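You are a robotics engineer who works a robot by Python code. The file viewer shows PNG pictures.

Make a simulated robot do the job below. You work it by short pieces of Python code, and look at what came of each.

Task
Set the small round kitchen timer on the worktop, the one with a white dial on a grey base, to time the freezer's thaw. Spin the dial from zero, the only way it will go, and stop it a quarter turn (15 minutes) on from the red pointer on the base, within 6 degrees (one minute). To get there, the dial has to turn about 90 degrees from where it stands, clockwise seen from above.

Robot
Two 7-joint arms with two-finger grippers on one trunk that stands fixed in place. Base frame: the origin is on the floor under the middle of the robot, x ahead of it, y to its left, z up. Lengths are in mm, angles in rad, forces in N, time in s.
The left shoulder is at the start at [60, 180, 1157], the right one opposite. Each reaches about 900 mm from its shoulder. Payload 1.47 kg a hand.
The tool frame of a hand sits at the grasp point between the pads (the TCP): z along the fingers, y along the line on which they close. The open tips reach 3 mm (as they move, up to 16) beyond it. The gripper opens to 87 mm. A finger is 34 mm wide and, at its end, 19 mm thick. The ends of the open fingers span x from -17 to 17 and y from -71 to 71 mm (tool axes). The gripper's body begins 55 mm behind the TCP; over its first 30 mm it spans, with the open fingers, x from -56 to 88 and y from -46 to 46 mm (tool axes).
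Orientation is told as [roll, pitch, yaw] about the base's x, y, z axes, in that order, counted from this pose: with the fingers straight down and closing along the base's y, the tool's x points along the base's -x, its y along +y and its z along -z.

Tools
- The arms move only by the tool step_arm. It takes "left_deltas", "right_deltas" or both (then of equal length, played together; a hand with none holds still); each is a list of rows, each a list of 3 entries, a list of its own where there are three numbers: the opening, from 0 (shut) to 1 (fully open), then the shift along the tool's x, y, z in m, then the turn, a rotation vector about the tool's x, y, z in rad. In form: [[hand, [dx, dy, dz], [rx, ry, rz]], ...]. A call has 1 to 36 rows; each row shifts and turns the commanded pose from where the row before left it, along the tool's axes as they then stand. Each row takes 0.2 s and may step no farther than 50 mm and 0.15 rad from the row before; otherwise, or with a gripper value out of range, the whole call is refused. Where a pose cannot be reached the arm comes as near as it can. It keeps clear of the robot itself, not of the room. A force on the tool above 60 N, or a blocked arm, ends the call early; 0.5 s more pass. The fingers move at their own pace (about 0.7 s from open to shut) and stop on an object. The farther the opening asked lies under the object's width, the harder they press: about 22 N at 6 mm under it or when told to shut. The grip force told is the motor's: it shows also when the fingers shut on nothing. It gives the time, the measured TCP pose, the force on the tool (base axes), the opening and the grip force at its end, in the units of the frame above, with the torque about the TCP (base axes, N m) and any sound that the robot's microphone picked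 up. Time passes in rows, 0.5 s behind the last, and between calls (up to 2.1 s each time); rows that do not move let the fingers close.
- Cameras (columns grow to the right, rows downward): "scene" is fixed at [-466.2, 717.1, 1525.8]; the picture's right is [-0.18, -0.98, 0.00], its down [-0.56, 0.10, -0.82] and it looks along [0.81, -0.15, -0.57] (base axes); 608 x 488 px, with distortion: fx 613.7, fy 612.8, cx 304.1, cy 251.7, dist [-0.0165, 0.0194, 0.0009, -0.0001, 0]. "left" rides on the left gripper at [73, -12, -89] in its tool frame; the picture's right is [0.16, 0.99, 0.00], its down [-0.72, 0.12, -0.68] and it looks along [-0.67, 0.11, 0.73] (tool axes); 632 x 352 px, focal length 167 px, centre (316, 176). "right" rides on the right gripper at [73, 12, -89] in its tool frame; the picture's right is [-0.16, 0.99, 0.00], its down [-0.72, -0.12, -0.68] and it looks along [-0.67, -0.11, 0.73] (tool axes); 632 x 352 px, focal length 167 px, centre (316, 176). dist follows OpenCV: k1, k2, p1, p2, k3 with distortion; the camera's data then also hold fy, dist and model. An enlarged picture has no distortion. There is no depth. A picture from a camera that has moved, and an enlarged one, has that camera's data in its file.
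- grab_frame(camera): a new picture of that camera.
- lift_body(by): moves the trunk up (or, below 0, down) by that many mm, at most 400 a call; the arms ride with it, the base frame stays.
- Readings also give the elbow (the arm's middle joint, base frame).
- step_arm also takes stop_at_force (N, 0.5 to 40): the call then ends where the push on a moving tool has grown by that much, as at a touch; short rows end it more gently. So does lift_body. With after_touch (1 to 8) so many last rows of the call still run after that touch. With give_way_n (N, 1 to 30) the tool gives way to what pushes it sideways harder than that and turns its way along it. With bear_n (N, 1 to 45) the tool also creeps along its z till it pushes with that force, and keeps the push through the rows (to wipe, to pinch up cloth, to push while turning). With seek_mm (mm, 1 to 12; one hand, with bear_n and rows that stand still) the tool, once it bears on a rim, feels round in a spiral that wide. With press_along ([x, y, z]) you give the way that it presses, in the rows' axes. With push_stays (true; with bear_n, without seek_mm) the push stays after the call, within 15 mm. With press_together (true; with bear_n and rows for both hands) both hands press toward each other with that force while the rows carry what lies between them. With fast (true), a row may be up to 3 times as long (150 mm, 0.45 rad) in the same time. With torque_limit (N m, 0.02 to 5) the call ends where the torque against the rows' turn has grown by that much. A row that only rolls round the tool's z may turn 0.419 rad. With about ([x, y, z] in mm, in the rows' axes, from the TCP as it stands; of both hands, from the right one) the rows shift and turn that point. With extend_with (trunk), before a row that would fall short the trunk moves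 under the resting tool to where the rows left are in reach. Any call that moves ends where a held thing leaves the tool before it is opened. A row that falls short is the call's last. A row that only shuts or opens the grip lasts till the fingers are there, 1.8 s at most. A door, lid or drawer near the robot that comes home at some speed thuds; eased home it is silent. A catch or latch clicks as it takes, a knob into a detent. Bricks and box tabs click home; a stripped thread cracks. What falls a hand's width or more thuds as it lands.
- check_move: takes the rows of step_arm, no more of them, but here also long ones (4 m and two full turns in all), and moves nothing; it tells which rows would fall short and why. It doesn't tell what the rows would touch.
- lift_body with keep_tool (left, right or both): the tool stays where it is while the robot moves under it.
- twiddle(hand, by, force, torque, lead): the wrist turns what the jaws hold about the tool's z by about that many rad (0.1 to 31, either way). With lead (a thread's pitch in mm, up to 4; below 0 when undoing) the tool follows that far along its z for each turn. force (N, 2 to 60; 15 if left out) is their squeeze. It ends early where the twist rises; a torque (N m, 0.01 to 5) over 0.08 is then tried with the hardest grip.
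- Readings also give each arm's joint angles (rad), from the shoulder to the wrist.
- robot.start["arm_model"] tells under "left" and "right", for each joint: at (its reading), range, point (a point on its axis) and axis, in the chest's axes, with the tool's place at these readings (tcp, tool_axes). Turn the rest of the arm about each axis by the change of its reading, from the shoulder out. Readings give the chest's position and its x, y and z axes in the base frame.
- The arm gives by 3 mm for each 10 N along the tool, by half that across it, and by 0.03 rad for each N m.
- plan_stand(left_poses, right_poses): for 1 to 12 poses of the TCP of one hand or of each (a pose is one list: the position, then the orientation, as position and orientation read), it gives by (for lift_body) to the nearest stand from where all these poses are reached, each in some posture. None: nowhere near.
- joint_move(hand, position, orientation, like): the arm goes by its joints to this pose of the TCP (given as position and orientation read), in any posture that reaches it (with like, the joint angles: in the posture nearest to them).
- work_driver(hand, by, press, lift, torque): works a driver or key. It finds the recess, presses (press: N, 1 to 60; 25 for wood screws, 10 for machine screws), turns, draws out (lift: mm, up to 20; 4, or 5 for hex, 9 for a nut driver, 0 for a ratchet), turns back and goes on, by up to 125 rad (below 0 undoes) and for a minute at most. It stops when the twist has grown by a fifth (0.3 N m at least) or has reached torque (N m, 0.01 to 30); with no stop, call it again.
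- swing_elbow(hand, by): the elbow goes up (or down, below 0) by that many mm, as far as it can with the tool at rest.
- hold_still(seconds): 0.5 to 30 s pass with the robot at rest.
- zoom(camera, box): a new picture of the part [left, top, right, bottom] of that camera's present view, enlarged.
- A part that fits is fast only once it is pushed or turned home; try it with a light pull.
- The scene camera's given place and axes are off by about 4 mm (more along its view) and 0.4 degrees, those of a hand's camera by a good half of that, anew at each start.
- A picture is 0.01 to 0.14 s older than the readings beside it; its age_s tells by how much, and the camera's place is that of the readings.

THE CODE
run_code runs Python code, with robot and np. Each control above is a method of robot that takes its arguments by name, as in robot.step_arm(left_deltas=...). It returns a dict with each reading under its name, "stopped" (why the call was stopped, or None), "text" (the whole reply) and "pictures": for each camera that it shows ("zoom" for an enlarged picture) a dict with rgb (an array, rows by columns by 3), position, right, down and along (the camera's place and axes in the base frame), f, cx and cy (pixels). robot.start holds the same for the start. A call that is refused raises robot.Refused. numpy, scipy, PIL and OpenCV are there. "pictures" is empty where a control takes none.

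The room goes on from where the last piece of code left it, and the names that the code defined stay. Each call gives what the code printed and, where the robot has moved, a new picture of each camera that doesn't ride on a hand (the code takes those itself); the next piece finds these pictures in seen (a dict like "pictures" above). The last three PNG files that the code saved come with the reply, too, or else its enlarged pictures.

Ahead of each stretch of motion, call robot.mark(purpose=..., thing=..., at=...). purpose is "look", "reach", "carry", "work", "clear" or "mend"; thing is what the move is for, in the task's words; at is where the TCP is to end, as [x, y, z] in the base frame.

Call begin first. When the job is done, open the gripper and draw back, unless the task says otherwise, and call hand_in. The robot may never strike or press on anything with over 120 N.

Request:
begin()

```text
The code runs in /workdir/runs/start0.
t: 0.0
left_position: [68.8, 582.1, 1147.0]
left_orientation: [0.001, -0.001, 0.002]
left_ft_force: [0.8, 0.4, 0.6]
left_ft_torque: [0.05, -0.03, 0.01]
left_gripper_width: 86.9
left_gripper_force: 0.1
left_joint angles: [1.363, -0.155, -0.159, 2.0, -0.049, 0.944, -1.503]
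left_elbow: [48.7, 288.4, 1507.7]
right_position: [530.9, 92.9, 1122.9]
right_orientation: [0.002, 0.001, -0.002]
right_ft_force: [-0.4, -0.4, -0.8]
right_ft_torque: [-0.02, 0.03, -0.01]
right_gripper_width: 86.7
right_gripper_force: 0.2
right_joint angles: [-0.623, 0.764, -0.059, 1.482, -0.279, 1.107, 0.728]
right_elbow: [288.0, -108.0, 1435.5]
trunk travel left (down, up): [-156.0, 74.0]
chest position: [29.6, 0.8, 1156.6]
chest axes: [[1.0, 0.0, 0.0], [0.0, 1.0, 0.0], [0.0, 0.0, 1.0]]
at 0 s; pictures: scene
```

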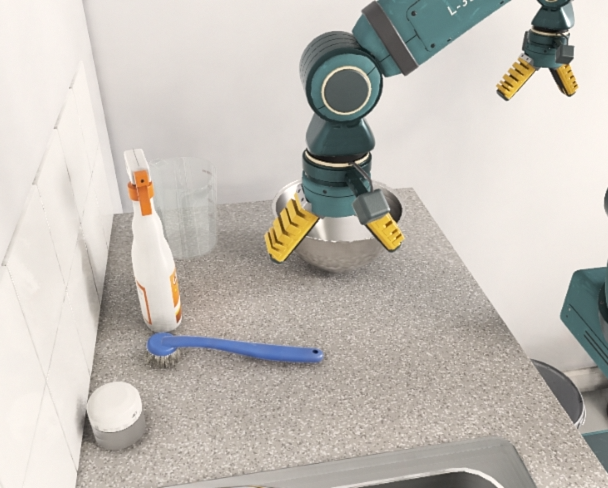

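```python
from PIL import Image
print(robot.start.keys())
print(robot.start['arm_model'])
z=robot.zoom(camera='scene',box=[66,365,166,465])
print(z['text'])
p=z['pictures']['zoom']
print({k:v for k,v in p.items() if k!='rgb'}, p['rgb'].shape)
Image.fromarray(p['rgb']).save('z0.png')
z0=p
l=robot.grab_frame(camera='left')
print(l['text'])
l0=l['pictures']['left']
print({k:v for k,v in l0.items() if k!='rgb'})
Image.fromarray(l0['rgb']).resize((1264,704),Image.LANCZOS).save('l0.png')
s0=robot.grab_frame(camera='scene')['pictures']['scene']
Image.fromarray(s0['rgb']).resize((1216,976),Image.LANCZOS).save('s0.png')
print({k:v for k,v in s0.items() if k!='rgb'})
```

```text
dict_keys(['stopped', 'text', 't', 'left_position', 'left_orientation', 'left_ft_force', 'left_ft_torque', 'left_gripper_width', 'left_gripper_force', 'left_joint angles', 'left_elbow', 'right_position', 'right_orientation', 'right_ft_force', 'right_ft_torque', 'right_gripper_width', 'right_gripper_force', 'right_joint angles', 'right_elbow', 'trunk travel left (down, up)', 'chest position', 'chest axes', 'pictures', 'arm_model'])
{'left': {'at': [1.36363, -0.15481, -0.15848, 2.00015, -0.04957, 0.9451, -1.50255], 'range': [[-2.25147, 2.25147], [-1.46608, 2.05949], [-2.56563, 2.56563], [0.03491, 2.56563], [-2.86234, 2.86234], [-2.00713, 2.00713], [-3.00197, 3.00197]], 'point': [[30.0, 122.9, -155.6], [30.0, 179.7, 0.0], [26.5, 201.2, 107.0], [20.2, 288.2, 349.4], [25.8, 397.2, 316.7], [38.4, 581.9, 182.9], [38.4, 581.9, 112.9]], 'axis': [[0.0, 0.3429, 0.9394], [-0.9786, 0.1932, -0.0705], [0.0317, -0.1971, -0.9799], [-0.9984, 0.0391, -0.0402], [-0.0552, -0.8086, 0.5857], [-0.9977, 0.0681, 0.0], [0.0, 0.0, 1.0]], 'slides': [False, False, False, False, False, False, False], 'tcp': [38.4, 581.9, -9.5], 'tool_axes':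 [[-1.0, 0.0, 0.0], [0.0, 1.0, 0.0], [0.0, 0.0, -1.0]]}, 'right': {'at': [-0.62308, 0.76498, -0.05986, 1.48178, -0.27978, 1.10619, 0.72798], 'range': [[-2.25147, 2.25147], [-1.46608, 2.05949], [-2.56563, 2.56563], [0.03491, 2.56563], [-2.86234, 2.86234], [-2.00713, 2.00713], [-3.00197, 3.00197]], 'point': [[30.0, -122.9, -155.6], [30.0, -179.7, 0.0], [91.4, -165.2, 89.1], [258.0, -109.6, 277.5], [348.6, -42.5, 261.7], [501.1, 93.6, 159.5], [501.1, 93.6, 89.5]], 'axis': [[0.0, 0.3429, -0.9394], [-0.5836, 0.7628, 0.2785], [0.5624, 0.1323, 0.8163], [-0.5475, 0.7993, 0.2477], [0.6673, 0.5956, -0.4473], [-0.6657, 0.7462, 0.0006], [0.0002, 0.001, -1.0]], 'slides': [False, False, False, False, False, False, False], 'tcp': [501.1, 93.8, -32.9], 'tool_axes': [[-1.0, -0.0005, -0.0002], [-0.0005, 1.0, 0.001], [0.0002, 0.001, -1.0]]}}
4.85 times; it has an f, cx and cy of its own
{'position': array([-466.2,  717.1, 1525.8]), 'right': array([-0.1782, -0.984 ,  0.    ]), 'down': array([-0.5591,  0.1013, -0.8229]), 'along': array([ 0.8097, -0.1467, -0.5682]), 'f': 2973.6, 'cx': 1216.9, 'cy': -550.3, 'age_s': 0.043} (486, 608, 3)
taken
{'position': array([  -3.8,  570.2, 1237.4]), 'right': array([-1.583e-01,  9.874e-01, -1.000e-04]), 'down': array([0.7235, 0.1161, 0.6805]), 'along': array([ 0.672 ,  0.1076, -0.7327]), 'f': 167.3, 'cx': 316.0, 'cy': 176.0, 'age_s': 0.025}
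{'position': array([-466.2,  717.1, 1525.8]), 'right': array([-0.1782, -0.984 ,  0.    ]), 'down': array([-0.5591,  0.1013, -0.8229]), 'along': array([ 0.8097, -0.1467, -0.5682]), 'f': 613.7, 'cx': 304.1, 'cy': 251.7, 'fy': 612.8, 'dist': array([-0.0165,  0.0194,  0.0009, -0.0001,  0.    ]), 'model': 'radial', 'age_s': 0.043}
at 0 s; pictures: z0.png, l0.png, s0.png
```

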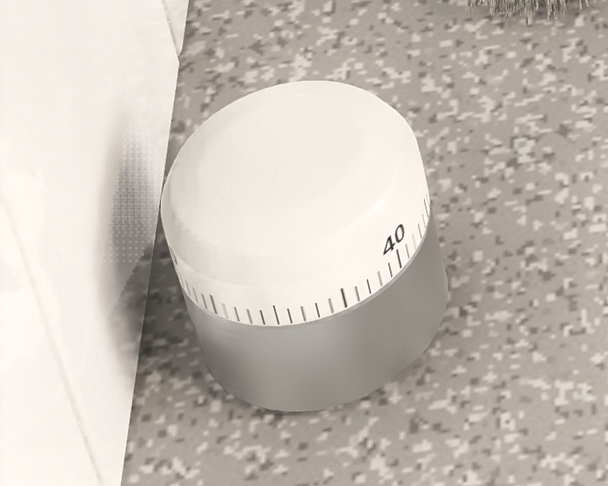

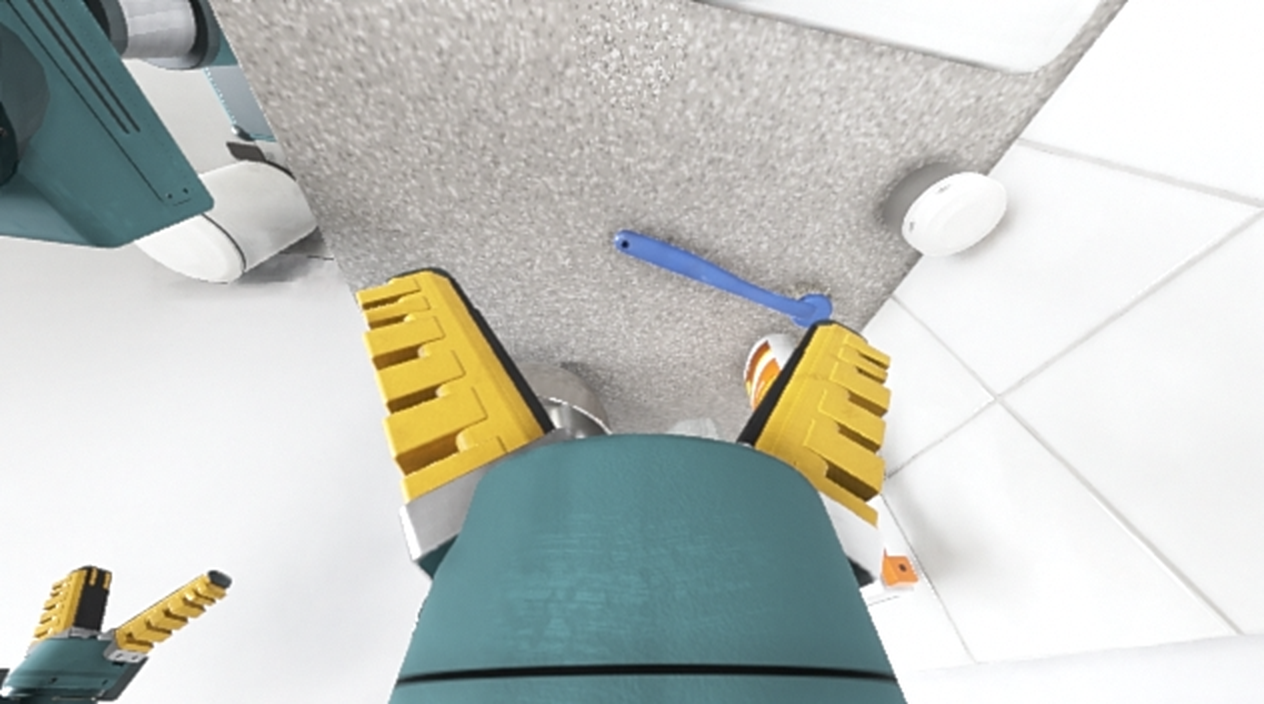

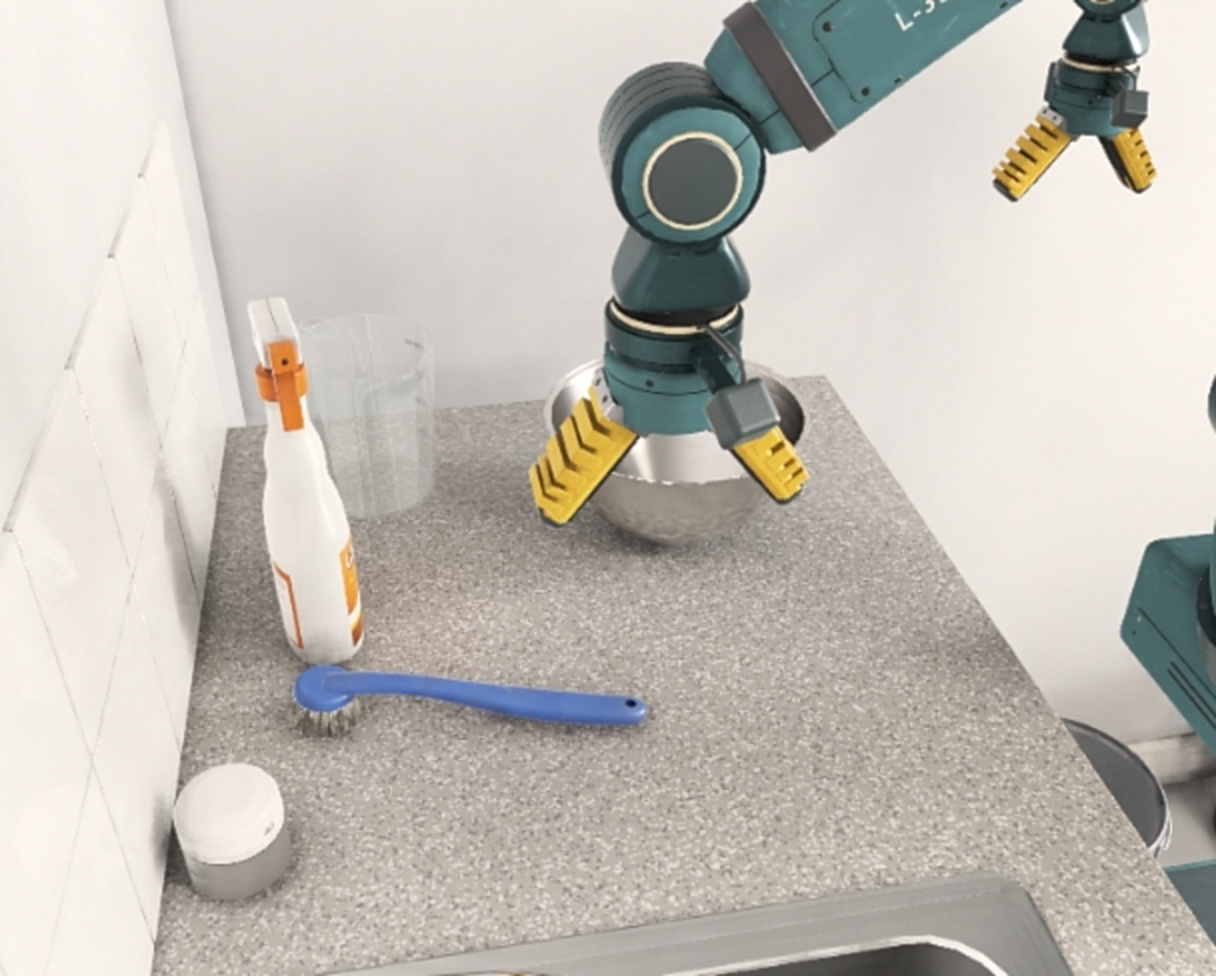

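```python
z=robot.zoom(camera='left',box=[420,70,530,140])
print(z['text'])
zl=z['pictures']['zoom']
print({k:v for k,v in zl.items() if k!='rgb'}, zl['rgb'].shape)
Image.fromarray(zl['rgb']).resize((zl['rgb'].shape[1]*2,zl['rgb'].shape[0]*2),Image.LANCZOS).save('zl.png')
r0=robot.grab_frame(camera='right')['pictures']['right']
Image.fromarray(r0['rgb']).resize((1264,704),Image.LANCZOS).save('r0.png')
a=z0['rgb'].astype(float)
a=np.clip((a-150)/105,0,1)**2*255
Image.fromarray(a.astype('uint8')).resize((1216,972),Image.LANCZOS).save('z0b.png')
```

```text
5.03 times; it has an f, cx and cy of its own
{'position': array([  -3.8,  570.2, 1237.4]), 'right': array([-1.583e-01,  9.874e-01, -1.000e-04]), 'down': array([0.7235, 0.1161, 0.6805]), 'along': array([ 0.672 ,  0.1076, -0.7327]), 'f': 841.2, 'cx': -483.5, 'cy': 533.0, 'age_s': 0.025} (352, 632, 3)
at 0 s; pictures: zl.png, r0.png, z0b.png
```

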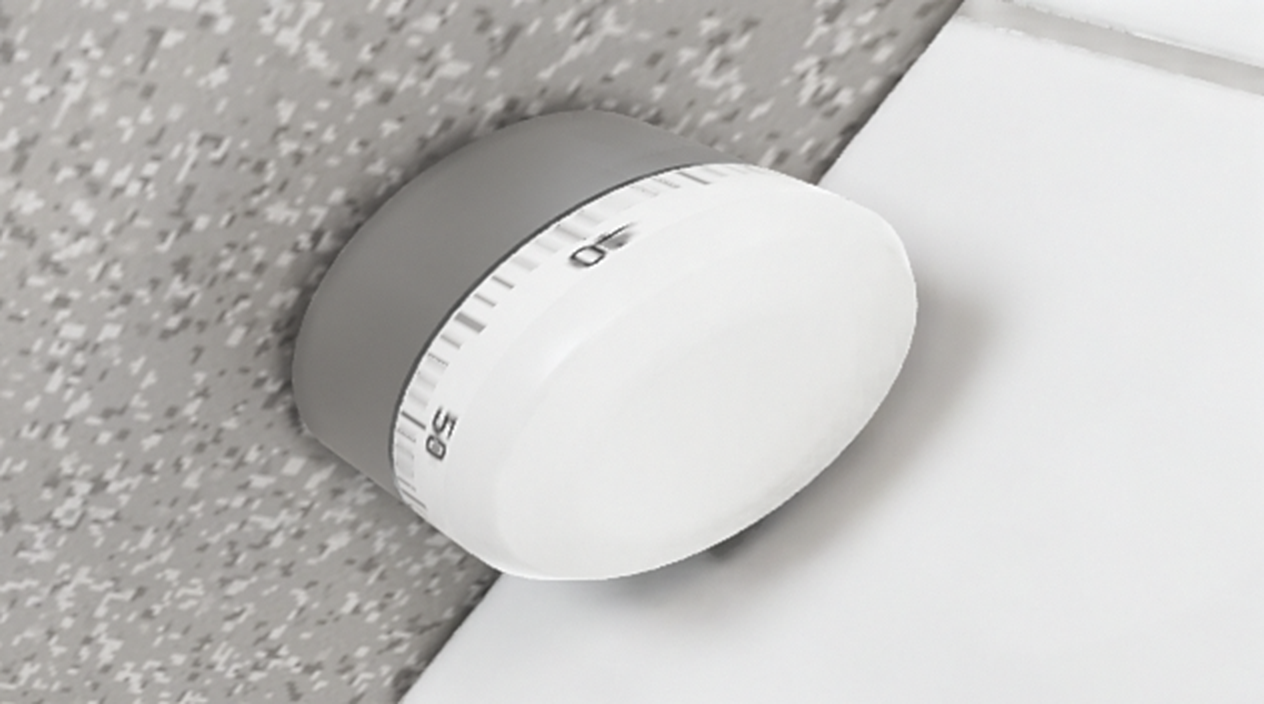

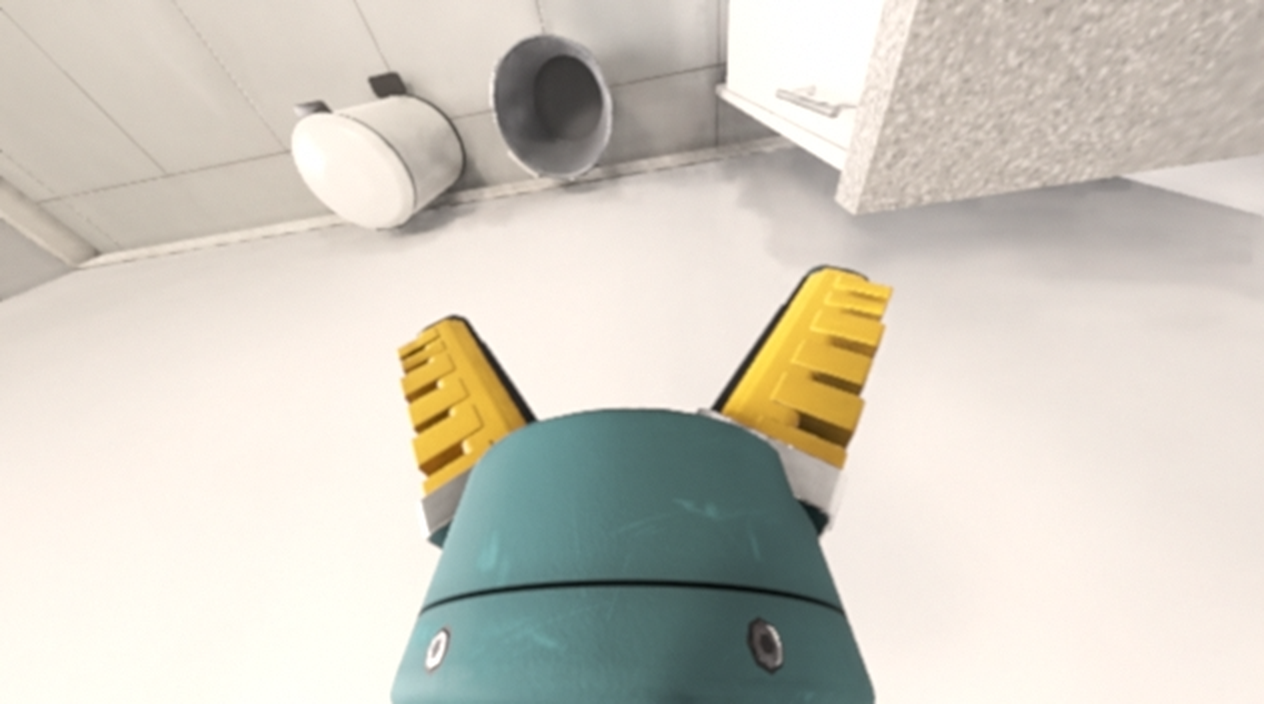

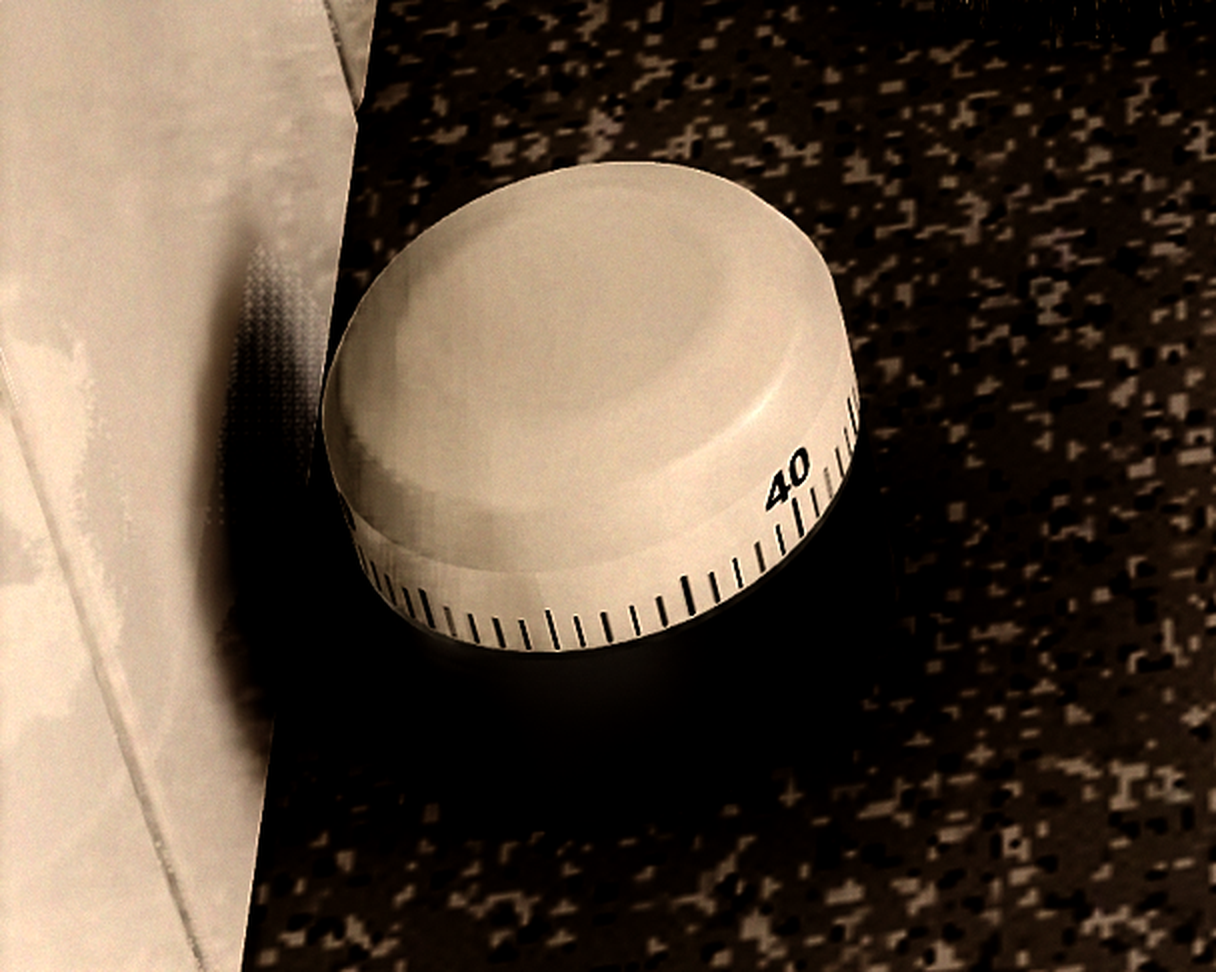

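```python
from scipy.optimize import least_squares
import cv2
def ray(p,u,v):
    if 'dist' in p and p.get('dist') is not None:
        K=np.array([[p['f'],0,p['cx']],[0,p['fy'],p['cy']],[0,0,1]])
        x,y=cv2.undistortPoints(np.array([[[u,v]]],float),K,np.array(p['dist']))[0,0]
    else:
        x,y=(u-p['cx'])/p['f'],(v-p['cy'])/p['f']
    d=p['right']*x+p['down']*y+p['along']
    return np.array(p['position'],float),d/np.linalg.norm(d)
def proj(p,X):
    X=np.atleast_2d(X)-p['position']
    x=X@p['right'];y=X@p['down'];z=X@p['along']
    x=x/z;y=y/z
    if 'dist' in p and p.get('dist') is not None:
        k1,k2,p1,p2,k3=p['dist'];r2=x*x+y*y
        k=1+k1*r2+k2*r2*r2
        x,y=x*k+2*p1*x*y+p2*(r2+2*x*x),y*k+p1*(r2+2*y*y)+2*p2*x*y
    return np.stack([p['cx']+p['f']*x,p['cy']+p.get('fy',p['f'])*y],-1)
def tri(rs):
    A=np.zeros((3,3));b=np.zeros(3)
    for o,d in rs:
        M=np.eye(3)-np.outer(d,d);A+=M;b+=M@o
    X=np.linalg.solve(A,b)
    return X,[np.linalg.norm(np.cross(X-o,d)) for o,d in rs]
def onz(p,u,v,z):
    o,d=ray(p,u,v);return o+d*(z-o[2])/d[2]
S={40:(801,535),35:(692,614),45:(856,430),30:(558,648),25:(432,627)}
L={50:(402,413),45:(459,315),40:(575,213),35:(685,171)}
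for k in (35,40,45):
    print(k,tri([ray(z0,S[k][0]/2,S[k][1]/2),ray(zl,L[k][0]/2,L[k][1]/2)]))
def tk(q,k):
    a=q[4]+np.radians(6*k)
    return np.array([q[0]+q[3]*np.cos(a),q[1]+q[3]*np.sin(a),q[2]])
def res(q):
    r=[]
    for k in S: r+=list((proj(z0,tk(q,k))[0]-np.array(S[k])/2))
    for k in L: r+=list((proj(zl,tk(q,k))[0]-np.array(L[k])/2))
    return r
f=least_squares(res,[50,850,900,35,0]);print(f.x,np.degrees(f.x[4]),np.round(f.fun,1))
# brush hole
print('hole',tri([ray(s0,631/2,703/2),ray(l0,624/2,243/2)]))
for zz in (850,860,870,880,900):
    print(zz,[onz(s0,u/2,v/2,zz).round() for u,v in [(227,428),(152,975),(827,376),(1180,900)]],[onz(z0,u/2,v/2,zz).round() for u,v in [(357,125),(243,970)]],[onz(zl,u/2,v/2,zz).round() for u,v in [(400,702),(955,15)]])
```

```text
35 (array([ 31.72323313, 837.61108727, 951.2497383 ]), [np.float64(1.775747032642614), np.float64(1.7757470326424807)])
40 (array([ 39.92658951, 824.71292709, 952.58238117]), [np.float64(2.231408299773107), np.float64(2.231408299773054)])
45 (array([ 56.99005624, 819.15960983, 950.98680667]), [np.float64(2.0967791924357235), np.float64(2.096779192435676)])
[ 6.10944278e+01  8.49387626e+02  9.51808047e+02  3.11551279e+01
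 -1.59259075e-01] -9.124872855144982 [ 4.9  4.5  1.8  3.7  7.3  6.6 -0.8  1.9  0.9 -0.7  3.5  3.4  5.1  3.6
 -0.4 10.7  5.3  6.8]
hole (array([140.4475686 , 588.04620136, 928.22276269]), [np.float64(3.2353337691526276), np.float64(3.2353337691526707)])
850 [array([709., 917., 850.]), array([ 38., 915., 850.]), array([705., 251., 850.]), array([-25., 253., 850.])] [array([227., 917., 850.]), array([ 72., 916., 850.])] [array([166., 960., 850.]), array([  9., 959., 850.])]
860 [array([691., 914., 860.]), array([ 31., 912., 860.]), array([687., 258., 860.]), array([-31., 260., 860.])] [array([217., 914., 860.]), array([ 64., 913., 860.])] [array([162., 950., 860.]), array([  9., 949., 860.])]
870 [array([674., 911., 870.]), array([ 23., 909., 870.]), array([670., 265., 870.]), array([-38., 267., 870.])] [array([206., 911., 870.]), array([ 56., 910., 870.])] [array([158., 940., 870.]), array([  9., 939., 870.])]
880 [array([657., 908., 880.]), array([ 16., 906., 880.]), array([653., 272., 880.]), array([-45., 273., 880.])] [array([196., 908., 880.]), array([ 48., 907., 880.])] [array([153., 930., 880.]), array([  8., 929., 880.])]
900 [array([622., 902., 900.]), array([  1., 900., 900.]), array([618., 285., 900.]), array([-58., 287., 900.])] [array([176., 902., 900.]), array([ 32., 901., 900.])] [array([145., 909., 900.]), array([  8., 909., 900.])]
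at 0 s; pictures: none, as the robot has not moved
```

```python
g1=robot.zoom(camera='scene',box=[250,140,420,275])['pictures']['zoom']
Image.fromarray(g1['rgb']).resize((1216,972),Image.LANCZOS).save('g1.png')
g2=robot.zoom(camera='scene',box=[480,0,608,110])['pictures']['zoom']
Image.fromarray(g2['rgb']).resize((1216,972),Image.LANCZOS).save('g2.png')
g3=robot.zoom(camera='left',box=[0,275,130,352])['pictures']['zoom']
Image.fromarray(g3['rgb']).resize((1264,704),Image.LANCZOS).save('g3.png')
print(g1['rgb'].shape,g2['rgb'].shape,g3['rgb'].shape)
```

```text
(486, 608, 3) (486, 608, 3) (352, 632, 3)
at 0 s; pictures: g1.png, g2.png, g3.png
```

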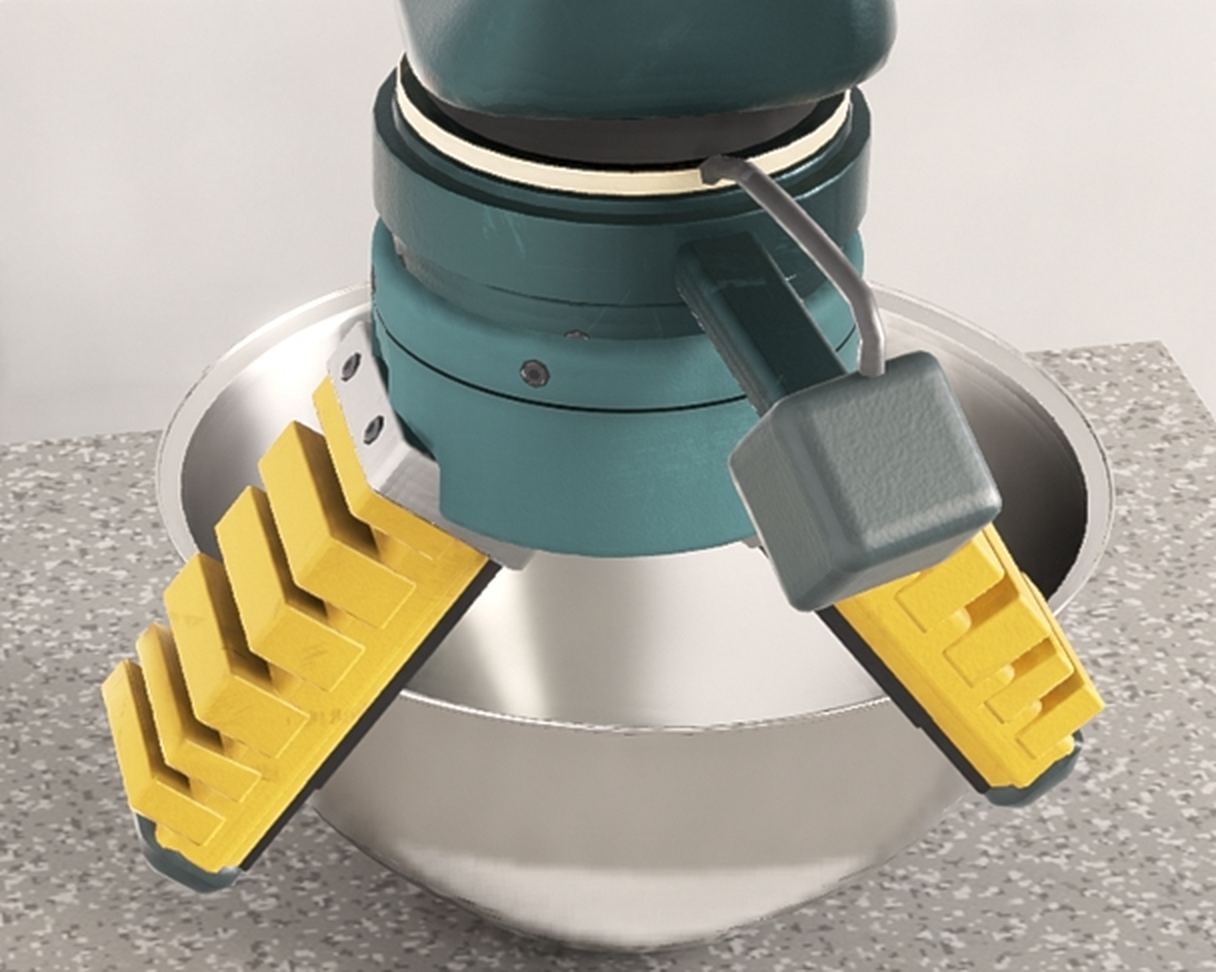

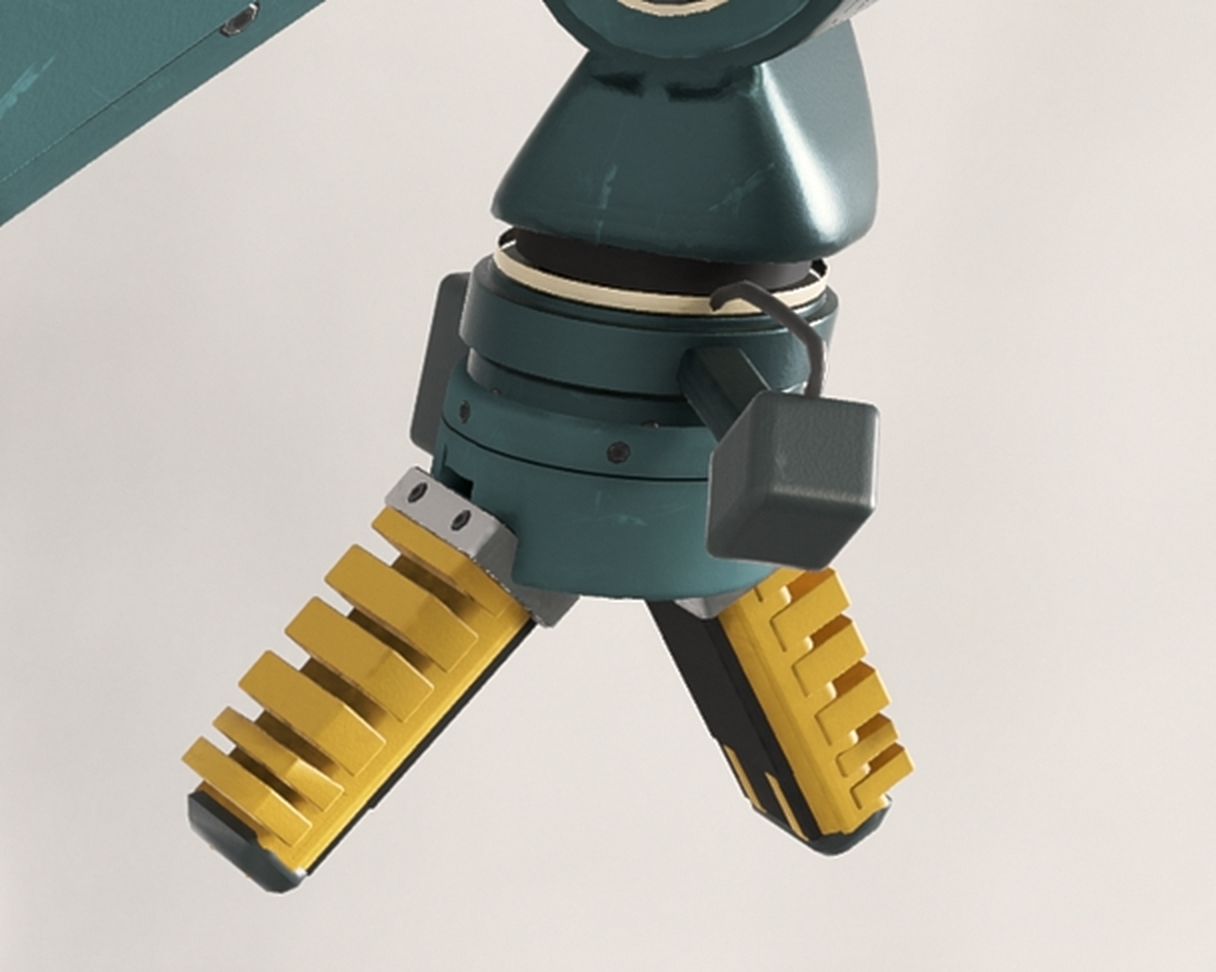

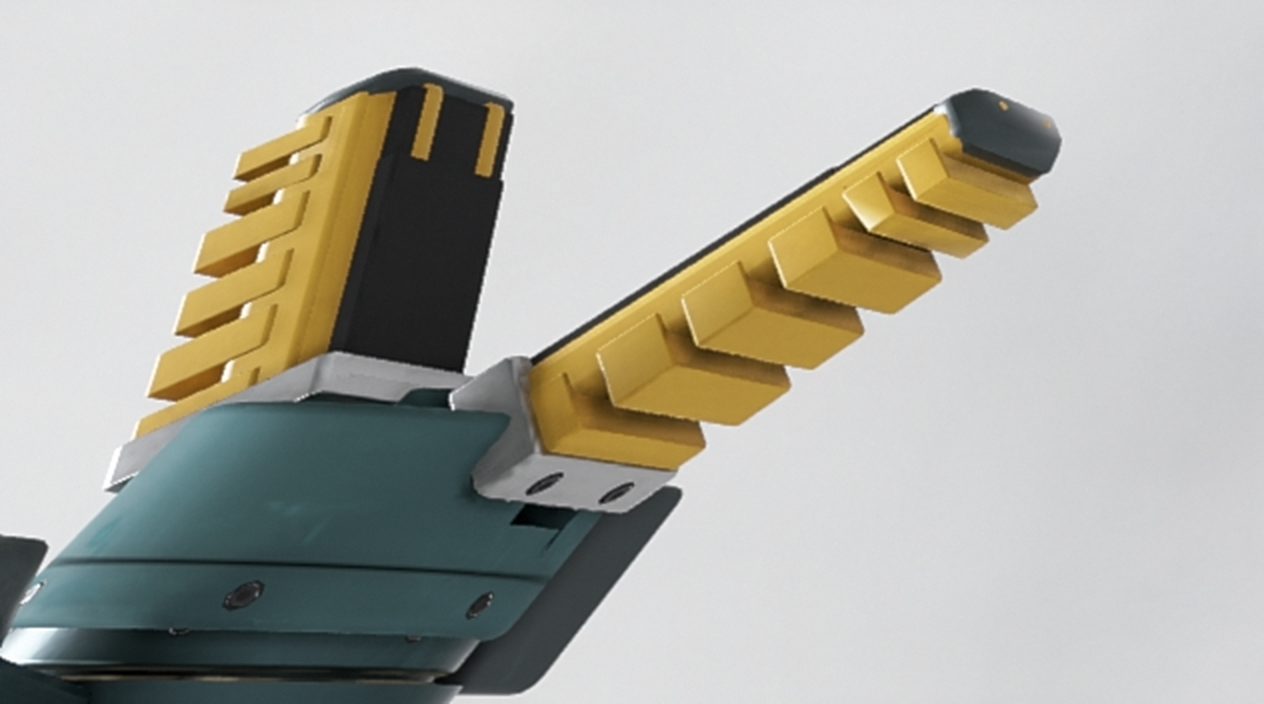

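```python
def onplane(p,u,v,n,c):
    o,d=ray(p,u,v);n=np.array(n,float);return o+d*(c-o@n)/(d@n)
T0=np.array(robot.start['left_position'])
for nm,(u,v) in dict(tipL=(243,867),stepL=(318,787),rootL=(501,566),tipR=(985,797),stepR=(920,728),rootR=(815,612),outL=(131,808),endL=(205,890),outR=(1104,706)).items():
    print(nm,[(onplane(g1,u/2,v/2,[1,0,0],T0[0]-w)-T0).round(1) for w in (13,17)])
print('hand cam')
zf1=robot.zoom(camera='left',box=[160,120,320,230])['pictures']['zoom']
zf2=robot.zoom(camera='left',box=[330,140,490,240])['pictures']['zoom']
Image.fromarray(np.vstack([zf1['rgb'],zf2['rgb']])).resize((1264,1408),Image.LANCZOS).save('zf.png')
zs=robot.zoom(camera='scene',box=[76,375,156,455])['pictures']['zoom']
a=zs['rgb'].astype(float)
a=np.clip((a-60)/195,0,1)*255
Image.fromarray(a.astype('uint8')).resize((1216,972),Image.LANCZOS).save('zs.png')
```

```text
tipL [array([-13. ,  61.9,   3.7]), array([-17. ,  62.5,   6.6])]
stepL [array([-13. ,  50.6,  16.6]), array([-17. ,  51.3,  19.4])]
rootL [array([-13. ,  23.9,  51.5]), array([-17. ,  24.7,  54. ])]
tipR [array([-13. , -51.7,   2.3]), array([-17. , -50.2,   5.2])]
stepR [array([-13. , -40.5,  16.2]), array([-17. , -39.1,  19. ])]
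rootR [array([-13. , -23. ,  38.5]), array([-17. , -21.8,  41.2])]
outL [array([-13. ,  78.2,  16.3]), array([-17. ,  78.6,  19.1])]
endL [array([-13. ,  67.7,   0.3]), array([-17. ,  68.2,   3.2])]
outR [array([-13. , -69. ,  16.8]), array([-17. , -67.5,  19.5])]
hand cam
at 0 s; pictures: zf.png, zs.png
```

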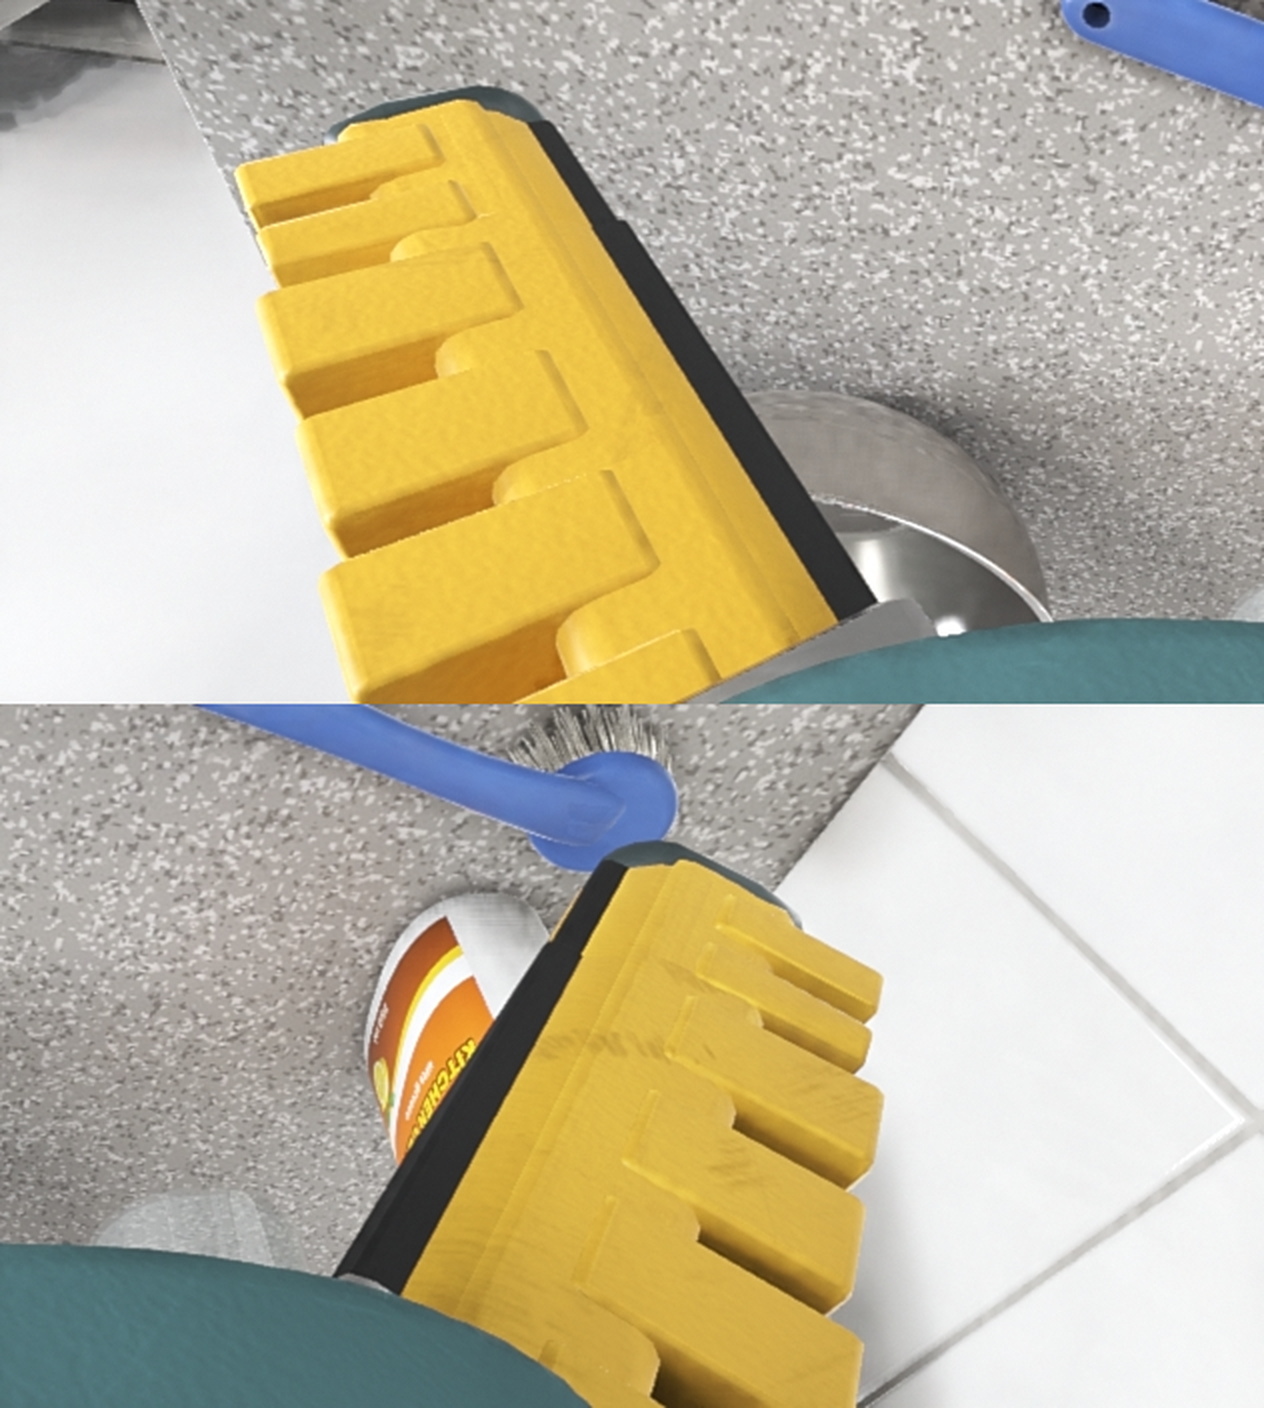

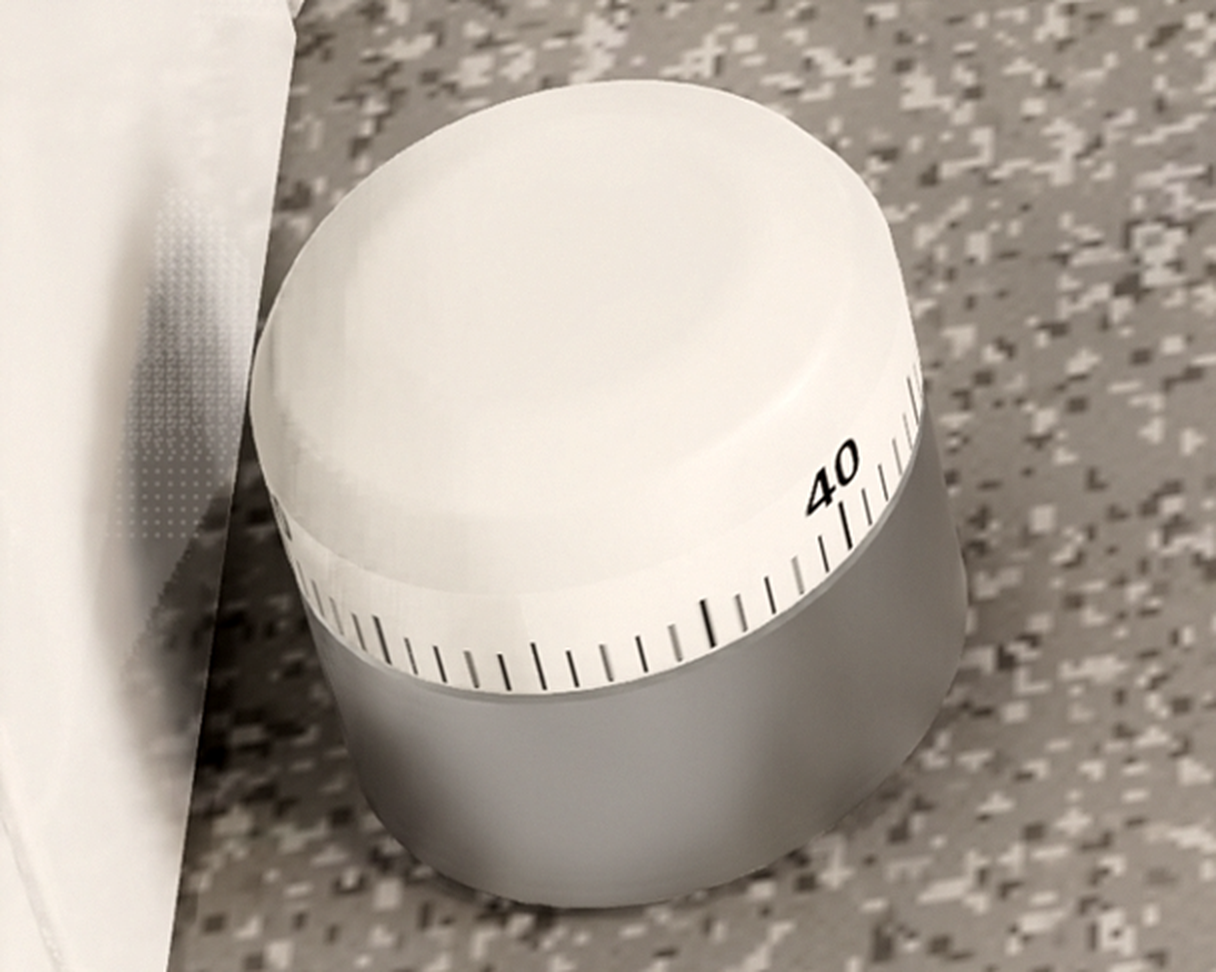

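```python
from scipy.spatial.transform import Rotation as Rot
from scipy.spatial import ConvexHull
def adj(p,d):
    R=Rot.from_rotvec(d[3:6]).as_matrix()
    q=dict(p);q['position']=p['position']+d[:3]
    for k in('right','down','along'):q[k]=R@p[k]
    return q
def ring(c,r,z,n=180):
    a=np.linspace(0,2*np.pi,n,endpoint=False)
    return np.stack([c[0]+r*np.cos(a),c[1]+r*np.sin(a),np.full(n,z)],-1)
def hull_d(P,pts):
    h=ConvexHull(P);E=h.equations
    return (np.array(pts)@E[:,:2].T+E[:,2]).max(1)
def dialpts(c,r,z0,z1,fr,fh):
    out=[ring(c,r,z0)]
    for t in np.linspace(0,np.pi/2,8):
        out.append(ring(c,r-fr+fr*np.cos(t),z1-fh+fh*np.sin(t)))
    return np.vstack(out)
S2={25:(389,663),30:(545,689),35:(713,646),40:(850,548),45:(918,418)}
sil_s_dial=np.array([(250,392),(258,345),(300,255),(400,152),(500,100),(620,79),(720,92),(800,130),(870,185),(900,270),(265,475)])/2
sil_s_base=np.array([(370,800),(440,873),(520,901),(600,908),(700,896),(800,850),(900,768),(950,690),(967,600),(335,690),(945,500)])/2
sil_l_dial=np.array([(503,573),(570,580),(650,570),(720,545),(800,490),(870,418),(905,355),(917,300),(905,248),(875,213),(820,186),(450,542)])/2
sil_l_base=np.array([(293,380),(305,315),(350,245),(420,180),(500,130),(580,110),(640,120),(305,430),(350,468),(690,142)])/2
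# finger features: (g1 px), (hand px, pic), sign
FF={'tip':[((243,867),(zf2,(613,860-704)),1),((985,797),(zf1,(553,122)),-1)],
    'step':[((318,787),(zf2,(552,941-704)),1),((920,728),(zf1,(626,221)),-1)]}
def resid(x,verbose=False):
    ds,dl=x[:6],x[6:12]
    cx,cy,r,zt,zd,ztop,fr,fh,a0,yw,rb=x[12:23]
    R=[]
    R+=list(ds[:3]/4)+list(ds[3:]/0.005)+list(dl[:3]/2)+list(dl[3:]/0.003)
    A=adj(zs,ds);B=adj(zl,dl)
    q=[cx,cy,zd+0.3,r,a0]
    for k in S2:R+=list((proj(A,tk(q,k))[0]-np.array(S2[k])/2)/1)
    for k in L:R+=list((proj(B,tk(q,k))[0]-np.array(L[k])/2)/1.5)
    D=dialpts((cx,cy),r,zd,ztop,fr,fh);Bs=np.vstack([ring((cx,cy),rb,zt+1),ring((cx,cy),rb,zd-1)])
    R+=list(hull_d(proj(A,D),sil_s_dial))+list(hull_d(proj(B,D),sil_l_dial))
    R+=list(hull_d(proj(A,Bs),sil_s_base)/2)+list(hull_d(proj(B,Bs),sil_l_base)/2)
    for p,d,pts in [(z0,ds,[(357,125),(243,970)]),(zl,dl,[(400,702),(955,15)]),(s0,ds,[(227,428),(152,975)])]:
        for u,v in pts:R.append((onz(adj(p,d),u/2,v/2,zt)[1]-yw)/(0.5 if p is not s0 else 1.5))
    for i,k in enumerate(FF):
        w,y,z=x[23+3*i:26+3*i]
        R.append((w-13)/3)
        for sp,(hp,hu),sg in FF[k]:
            X=T0+np.array([-w,sg*y,z])
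            R+=list((proj(adj(g1,ds),X)[0]-np.array(sp)/2)/2)+list((proj(adj(hp,dl),X)[0]-np.array(hu)/2)/3)
    X,e=tri([ray(adj(s0,ds),631/2,703/2),ray(adj(zf1,dl),1096/2,14/2)]);R.append(e[0]/0.5)
    return np.array(R)
x0=np.r_[np.zeros(12),61,849,32,915,951,975,6,6,-0.15,897,32,13,56,3,13,45,16]
f=least_squares(resid,x0,x_scale=np.r_[[1]*3,[.002]*3,[1]*3,[.002]*3,[1]*8,.02,[1]*8])
np.set_printoptions(suppress=True,precision=3,linewidth=150)
print(f.x[:12]);print(dict(zip('cx,cy,r,zt,zd,ztop,fr,fh,a0,yw,rb'.split(','),f.x[12:23].round(3))));print(f.x[23:]);print(f.fun.round(1))
print(np.sqrt(np.diag(np.linalg.inv(f.jac.T@f.jac)))[12:23])
X0=f.x.copy();ds=X0[:6];dl=X0[6:12]
sa=adj(s0,ds);la=adj(l0,dl)
print('bottle base',onz(sa,327/2,640/2,X0[15]),'brush head',tri([ray(sa,325/2,685/2),ray(la,812/2,308/2)]))
print('nozzle',tri([ray(sa,285/2,361/2),ray(la,902/2,567/2)]))
print('tile top',onplane(sa,5/2,530/2,[0,1,0],X0[21]),onplane(sa,162/2,122/2,[0,1,0],X0[21]))
```

```text
[ 0.458 -2.583  2.123 -0.002  0.004 -0.003  0.582 -1.688 -0.642  0.002  0.     0.   ]
{'cx': np.float64(59.37), 'cy': np.float64(845.19), 'r': np.float64(30.832), 'zt': np.float64(917.699), 'zd': np.float64(951.931), 'ztop': np.float64(976.628), 'fr': np.float64(11.15), 'fh': np.float64(12.675), 'a0': np.float64(-0.123), 'yw': np.float64(890.287), 'rb': np.float64(30.359)}
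[13.726 56.793  2.773 13.889 45.633 16.259]
[ 0.1 -0.6  0.5 -0.5  0.8 -0.6  0.3 -0.8 -0.3  0.6  0.   0.2 -1.2 -1.1 -1.8 -0.3  0.1 -0.1  0.9 -0.6  0.9  1.5  0.6 -0.4  0.3 -0.2 -4.3  3.9 -0.6
  0.1  1.   0.5 -0.7  0.7  1.6  0.7 -0.9 -2.2  2.  -1.4 -1.   1.2 -0.7  0.1  1.  -0.6 -0.7 -0.7 -0.6 -0.3  0.1  0.5  1.4 -0.5 -0.  -0.3 -0.   1.
  0.2  0.   0.  -0.1 -0.7 -0.7 -0.   0.2 -0.5 -1.  -0.1  0.2  0.5  1.1  1.3 -0.1  0.3 -0.3  0.6 -0.1 -0.8 -0.5  0.2  0.1  0.8 -0.5  0.4 -0.2 -1.
 -0.4 -0.6  0.3 -0.1  0.3  0.   0.4 -0.1 -0.3  0.2 -0.4  0.4]
[1.843 2.061 0.25  3.687 3.409 3.571 2.924 1.519 0.004 2.452 0.278]
bottle base [256.947 793.842 917.699] brush head (array([171.219, 789.993, 948.385]), [np.float64(1.9059732376411997), np.float64(1.9059732376412497)])
nozzle (array([ 221.995,  787.139, 1171.457]), [np.float64(0.2793825353235704), np.float64(0.27938253532377033)])
tile top [  -3.691  890.287 1219.321] [ 577.941  890.287 1213.473]
at 0 s; pictures: none, as the robot has not moved
```

```python
TR=np.array(robot.start['right_position'])
for (u,v) in [(440,277),(411,440)]:print('box g2',onplane(adj(g2,ds),u/2,v/2,[1,0,0],TR[0]+55)-TR)
print(tri([ray(adj(g2,ds),411/2,440/2),ray(adj(g3,dl),683/2,490/2)])[0]-TR)
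print(tri([ray(adj(g2,ds),440/2,277/2),ray(adj(g3,dl),530/2,690/2)])[0]-TR)
R0=np.diag([-1.,1,-1])
def Rof(o):return Rot.from_euler('xyz',o).as_matrix()@R0
def oof(R):return Rot.from_matrix(R@R0.T).as_euler('xyz')
def Rg(phi,tilt):  # phi: deg from wall-parallel closing; tilt: lean away from the wall
    return Rot.from_euler('z',90+phi,degrees=True).as_matrix()@Rot.from_euler('y',-tilt,degrees=True).as_matrix()@R0
print(Rg(0,20))
def hand_pts(th):
    th=np.radians(th);P=[]
    for sg in(1,-1):
        for s,n in[(84,-14.7),(88,-11),(88,0),(84,7),(15,14),(15,-14.7)]:
            for x in(-17,17):
                P.append([x,sg*(14.7+n*np.cos(th)+s*np.sin(th)),-77-n*np.sin(th)+s*np.cos(th)])
    F=np.array(P)
    B=np.vstack([ring((0,0),42,-55,24),ring((0,0),50,-130,24),ring((0,0),66,-150,24),ring((0,0),66,-240,24),[[-56,y,z] for y in(-28,28) for z in(-60,-120)],[[x,y,z] for x in(55,95) for y in(-32,8) for z in(-68,-112)]])
    return F,B
def grasp(c,phi,tilt,zc=969.,back=7.):
    R=Rg(phi,tilt);fw=R[:,2].copy();fw[2]=0;fw/=np.linalg.norm(fw)
    off=30*np.sin(np.arctan(np.tan(np.radians(24))*np.sin(np.radians(tilt))))
    return np.array([c[0],c[1],zc])-fw*off+R[:,2]*back,R
C=X0[12:14];YW=X0[21]
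for tilt in(15,20,25):
    for phi in(22.5,30,45):
        p,R=grasp(C,phi,tilt)
        print(tilt,phi,p.round(1),[round(YW-(p+Q@R.T)[:,1].max(),1) for Q in (hand_pts(24)[0],hand_pts(30)[0],hand_pts(30)[1])])
```

```text
box g2 [ 55.     17.982 100.472]
box g2 [55.    17.014 66.994]
[48.142 22.545 70.351]
[ 45.847  24.908 104.224]
[[-0.    -1.     0.   ]
 [-0.94   0.     0.342]
 [-0.342  0.    -0.94 ]]
15 22.5 [ 60.  843.7 962.2] [np.float64(11.0), np.float64(9.1), np.float64(0.3)]
15 30 [ 60.2 843.8 962.2] [np.float64(5.3), np.float64(2.6), np.float64(-0.9)]
15 45 [ 60.5 844.  962.2] [np.float64(-3.9), np.float64(-8.3), np.float64(-0.8)]
20 22.5 [ 60.2 843.2 962.4] [np.float64(11.9), np.float64(10.1), np.float64(6.7)]
20 30 [ 60.4 843.4 962.4] [np.float64(6.4), np.float64(4.0), np.float64(5.1)]
20 45 [ 60.9 843.7 962.4] [np.float64(-3.0), np.float64(-7.2), np.float64(4.1)]
25 22.5 [ 60.4 842.8 962.7] [np.float64(12.6), np.float64(11.1), np.float64(13.3)]
25 30 [ 60.7 842.9 962.7] [np.float64(7.5), np.float64(4.9), np.float64(11.3)]
25 45 [ 61.2 843.4 962.7] [np.float64(-2.1), np.float64(-6.0), np.float64(9.2)]
at 0 s; pictures: none, as the robot has not moved
```

```python
def rows_from(p,R,poses,ops):
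    rows=[]
    for (q,Q),o in zip(poses,ops):
        rows.append([float(o),(R.T@(q-p)/1000).tolist(),Rot.from_matrix(R.T@Q).as_rotvec().tolist()]);p,R=q,Q
    return rows
def ease(n,k=0.25):
    t=(np.arange(n)+.5)/n;v=np.minimum(1,np.minimum(t,1-t)/k);return np.cumsum(v)/v.sum()
def bez(P,t):
    P=[np.array(a,float) for a in P]
    while len(P)>1:P=[a*(1-t)+b*t for a,b in zip(P,P[1:])]
    return P[0]
def slerp(A,B,t):return A@Rot.from_rotvec(Rot.from_matrix(A.T@B).as_rotvec()*t).as_matrix()
def turned(p,R,c,deg):
    Z=Rot.from_euler('z',deg,degrees=True).as_matrix();c=np.array([c[0],c[1],0]);return c+Z@(p-c),Z@R
pc,Rc=T0.copy(),Rof(robot.start['left_orientation'])
pg,Rgr=grasp(C,22.5,20)
pre=pg-Rgr[:,2]*45
poses=[(bez([pc,pc+[0,110,-10],pre-Rgr[:,2]*70,pre],t),slerp(Rc,Rgr,t)) for t in ease(19)]
ops=np.interp(np.arange(19),[0,8,14,18],[1,1,.78,.78])
rows=rows_from(pc,Rc,poses,ops)
print(pre,max(np.linalg.norm(r[1]) for r in rows),max(np.linalg.norm(r[2]) for r in rows))
for (q,Q) in poses:
    A=q+np.vstack(hand_pts(39))@Q.T
    print(q.round(),round(YW-A[:,1].max()),round(np.hypot(A[:,0]-222,A[:,1]-787).min()))
print(robot.check_move(left_deltas=rows)['text'])
more=[(pg,Rgr)]+[turned(pg,Rgr,C,-d) for d in(15,30,45,55)]
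print(robot.check_move(left_deltas=rows_from(pc,Rc,poses+more,list(ops)+[.78]*5))['text'])
```

```text
[  66.072  829.011 1004.708] 0.02356901341726922 0.13892330314146611
[  69.  585. 1147.] 233 189
[  69.  592. 1146.] 225 184
[  69.  604. 1144.] 212 177
[  69.  621. 1141.] 195 167
[  69.  643. 1136.] 174 152
[  70.  665. 1129.] 154 141
[  70.  687. 1121.] 136 131
[  70.  709. 1112.] 121 117
[  71.  729. 1102.] 107 105
[  71.  748. 1091.] 94 101
[  71.  765. 1079.] 78 85
[  71.  781. 1067.] 65 77
[  70.  796. 1054.] 55 78
[  70.  808. 1041.] 45 78
[  69.  817. 1028.] 34 74
[  68.  823. 1018.] 27 69
[  67.  827. 1011.] 23 66
[  66.  829. 1006.] 21 64
[  66.  829. 1005.] 21 64
every row is in reach
every row is in reach
at 0 s; pictures: scene
```

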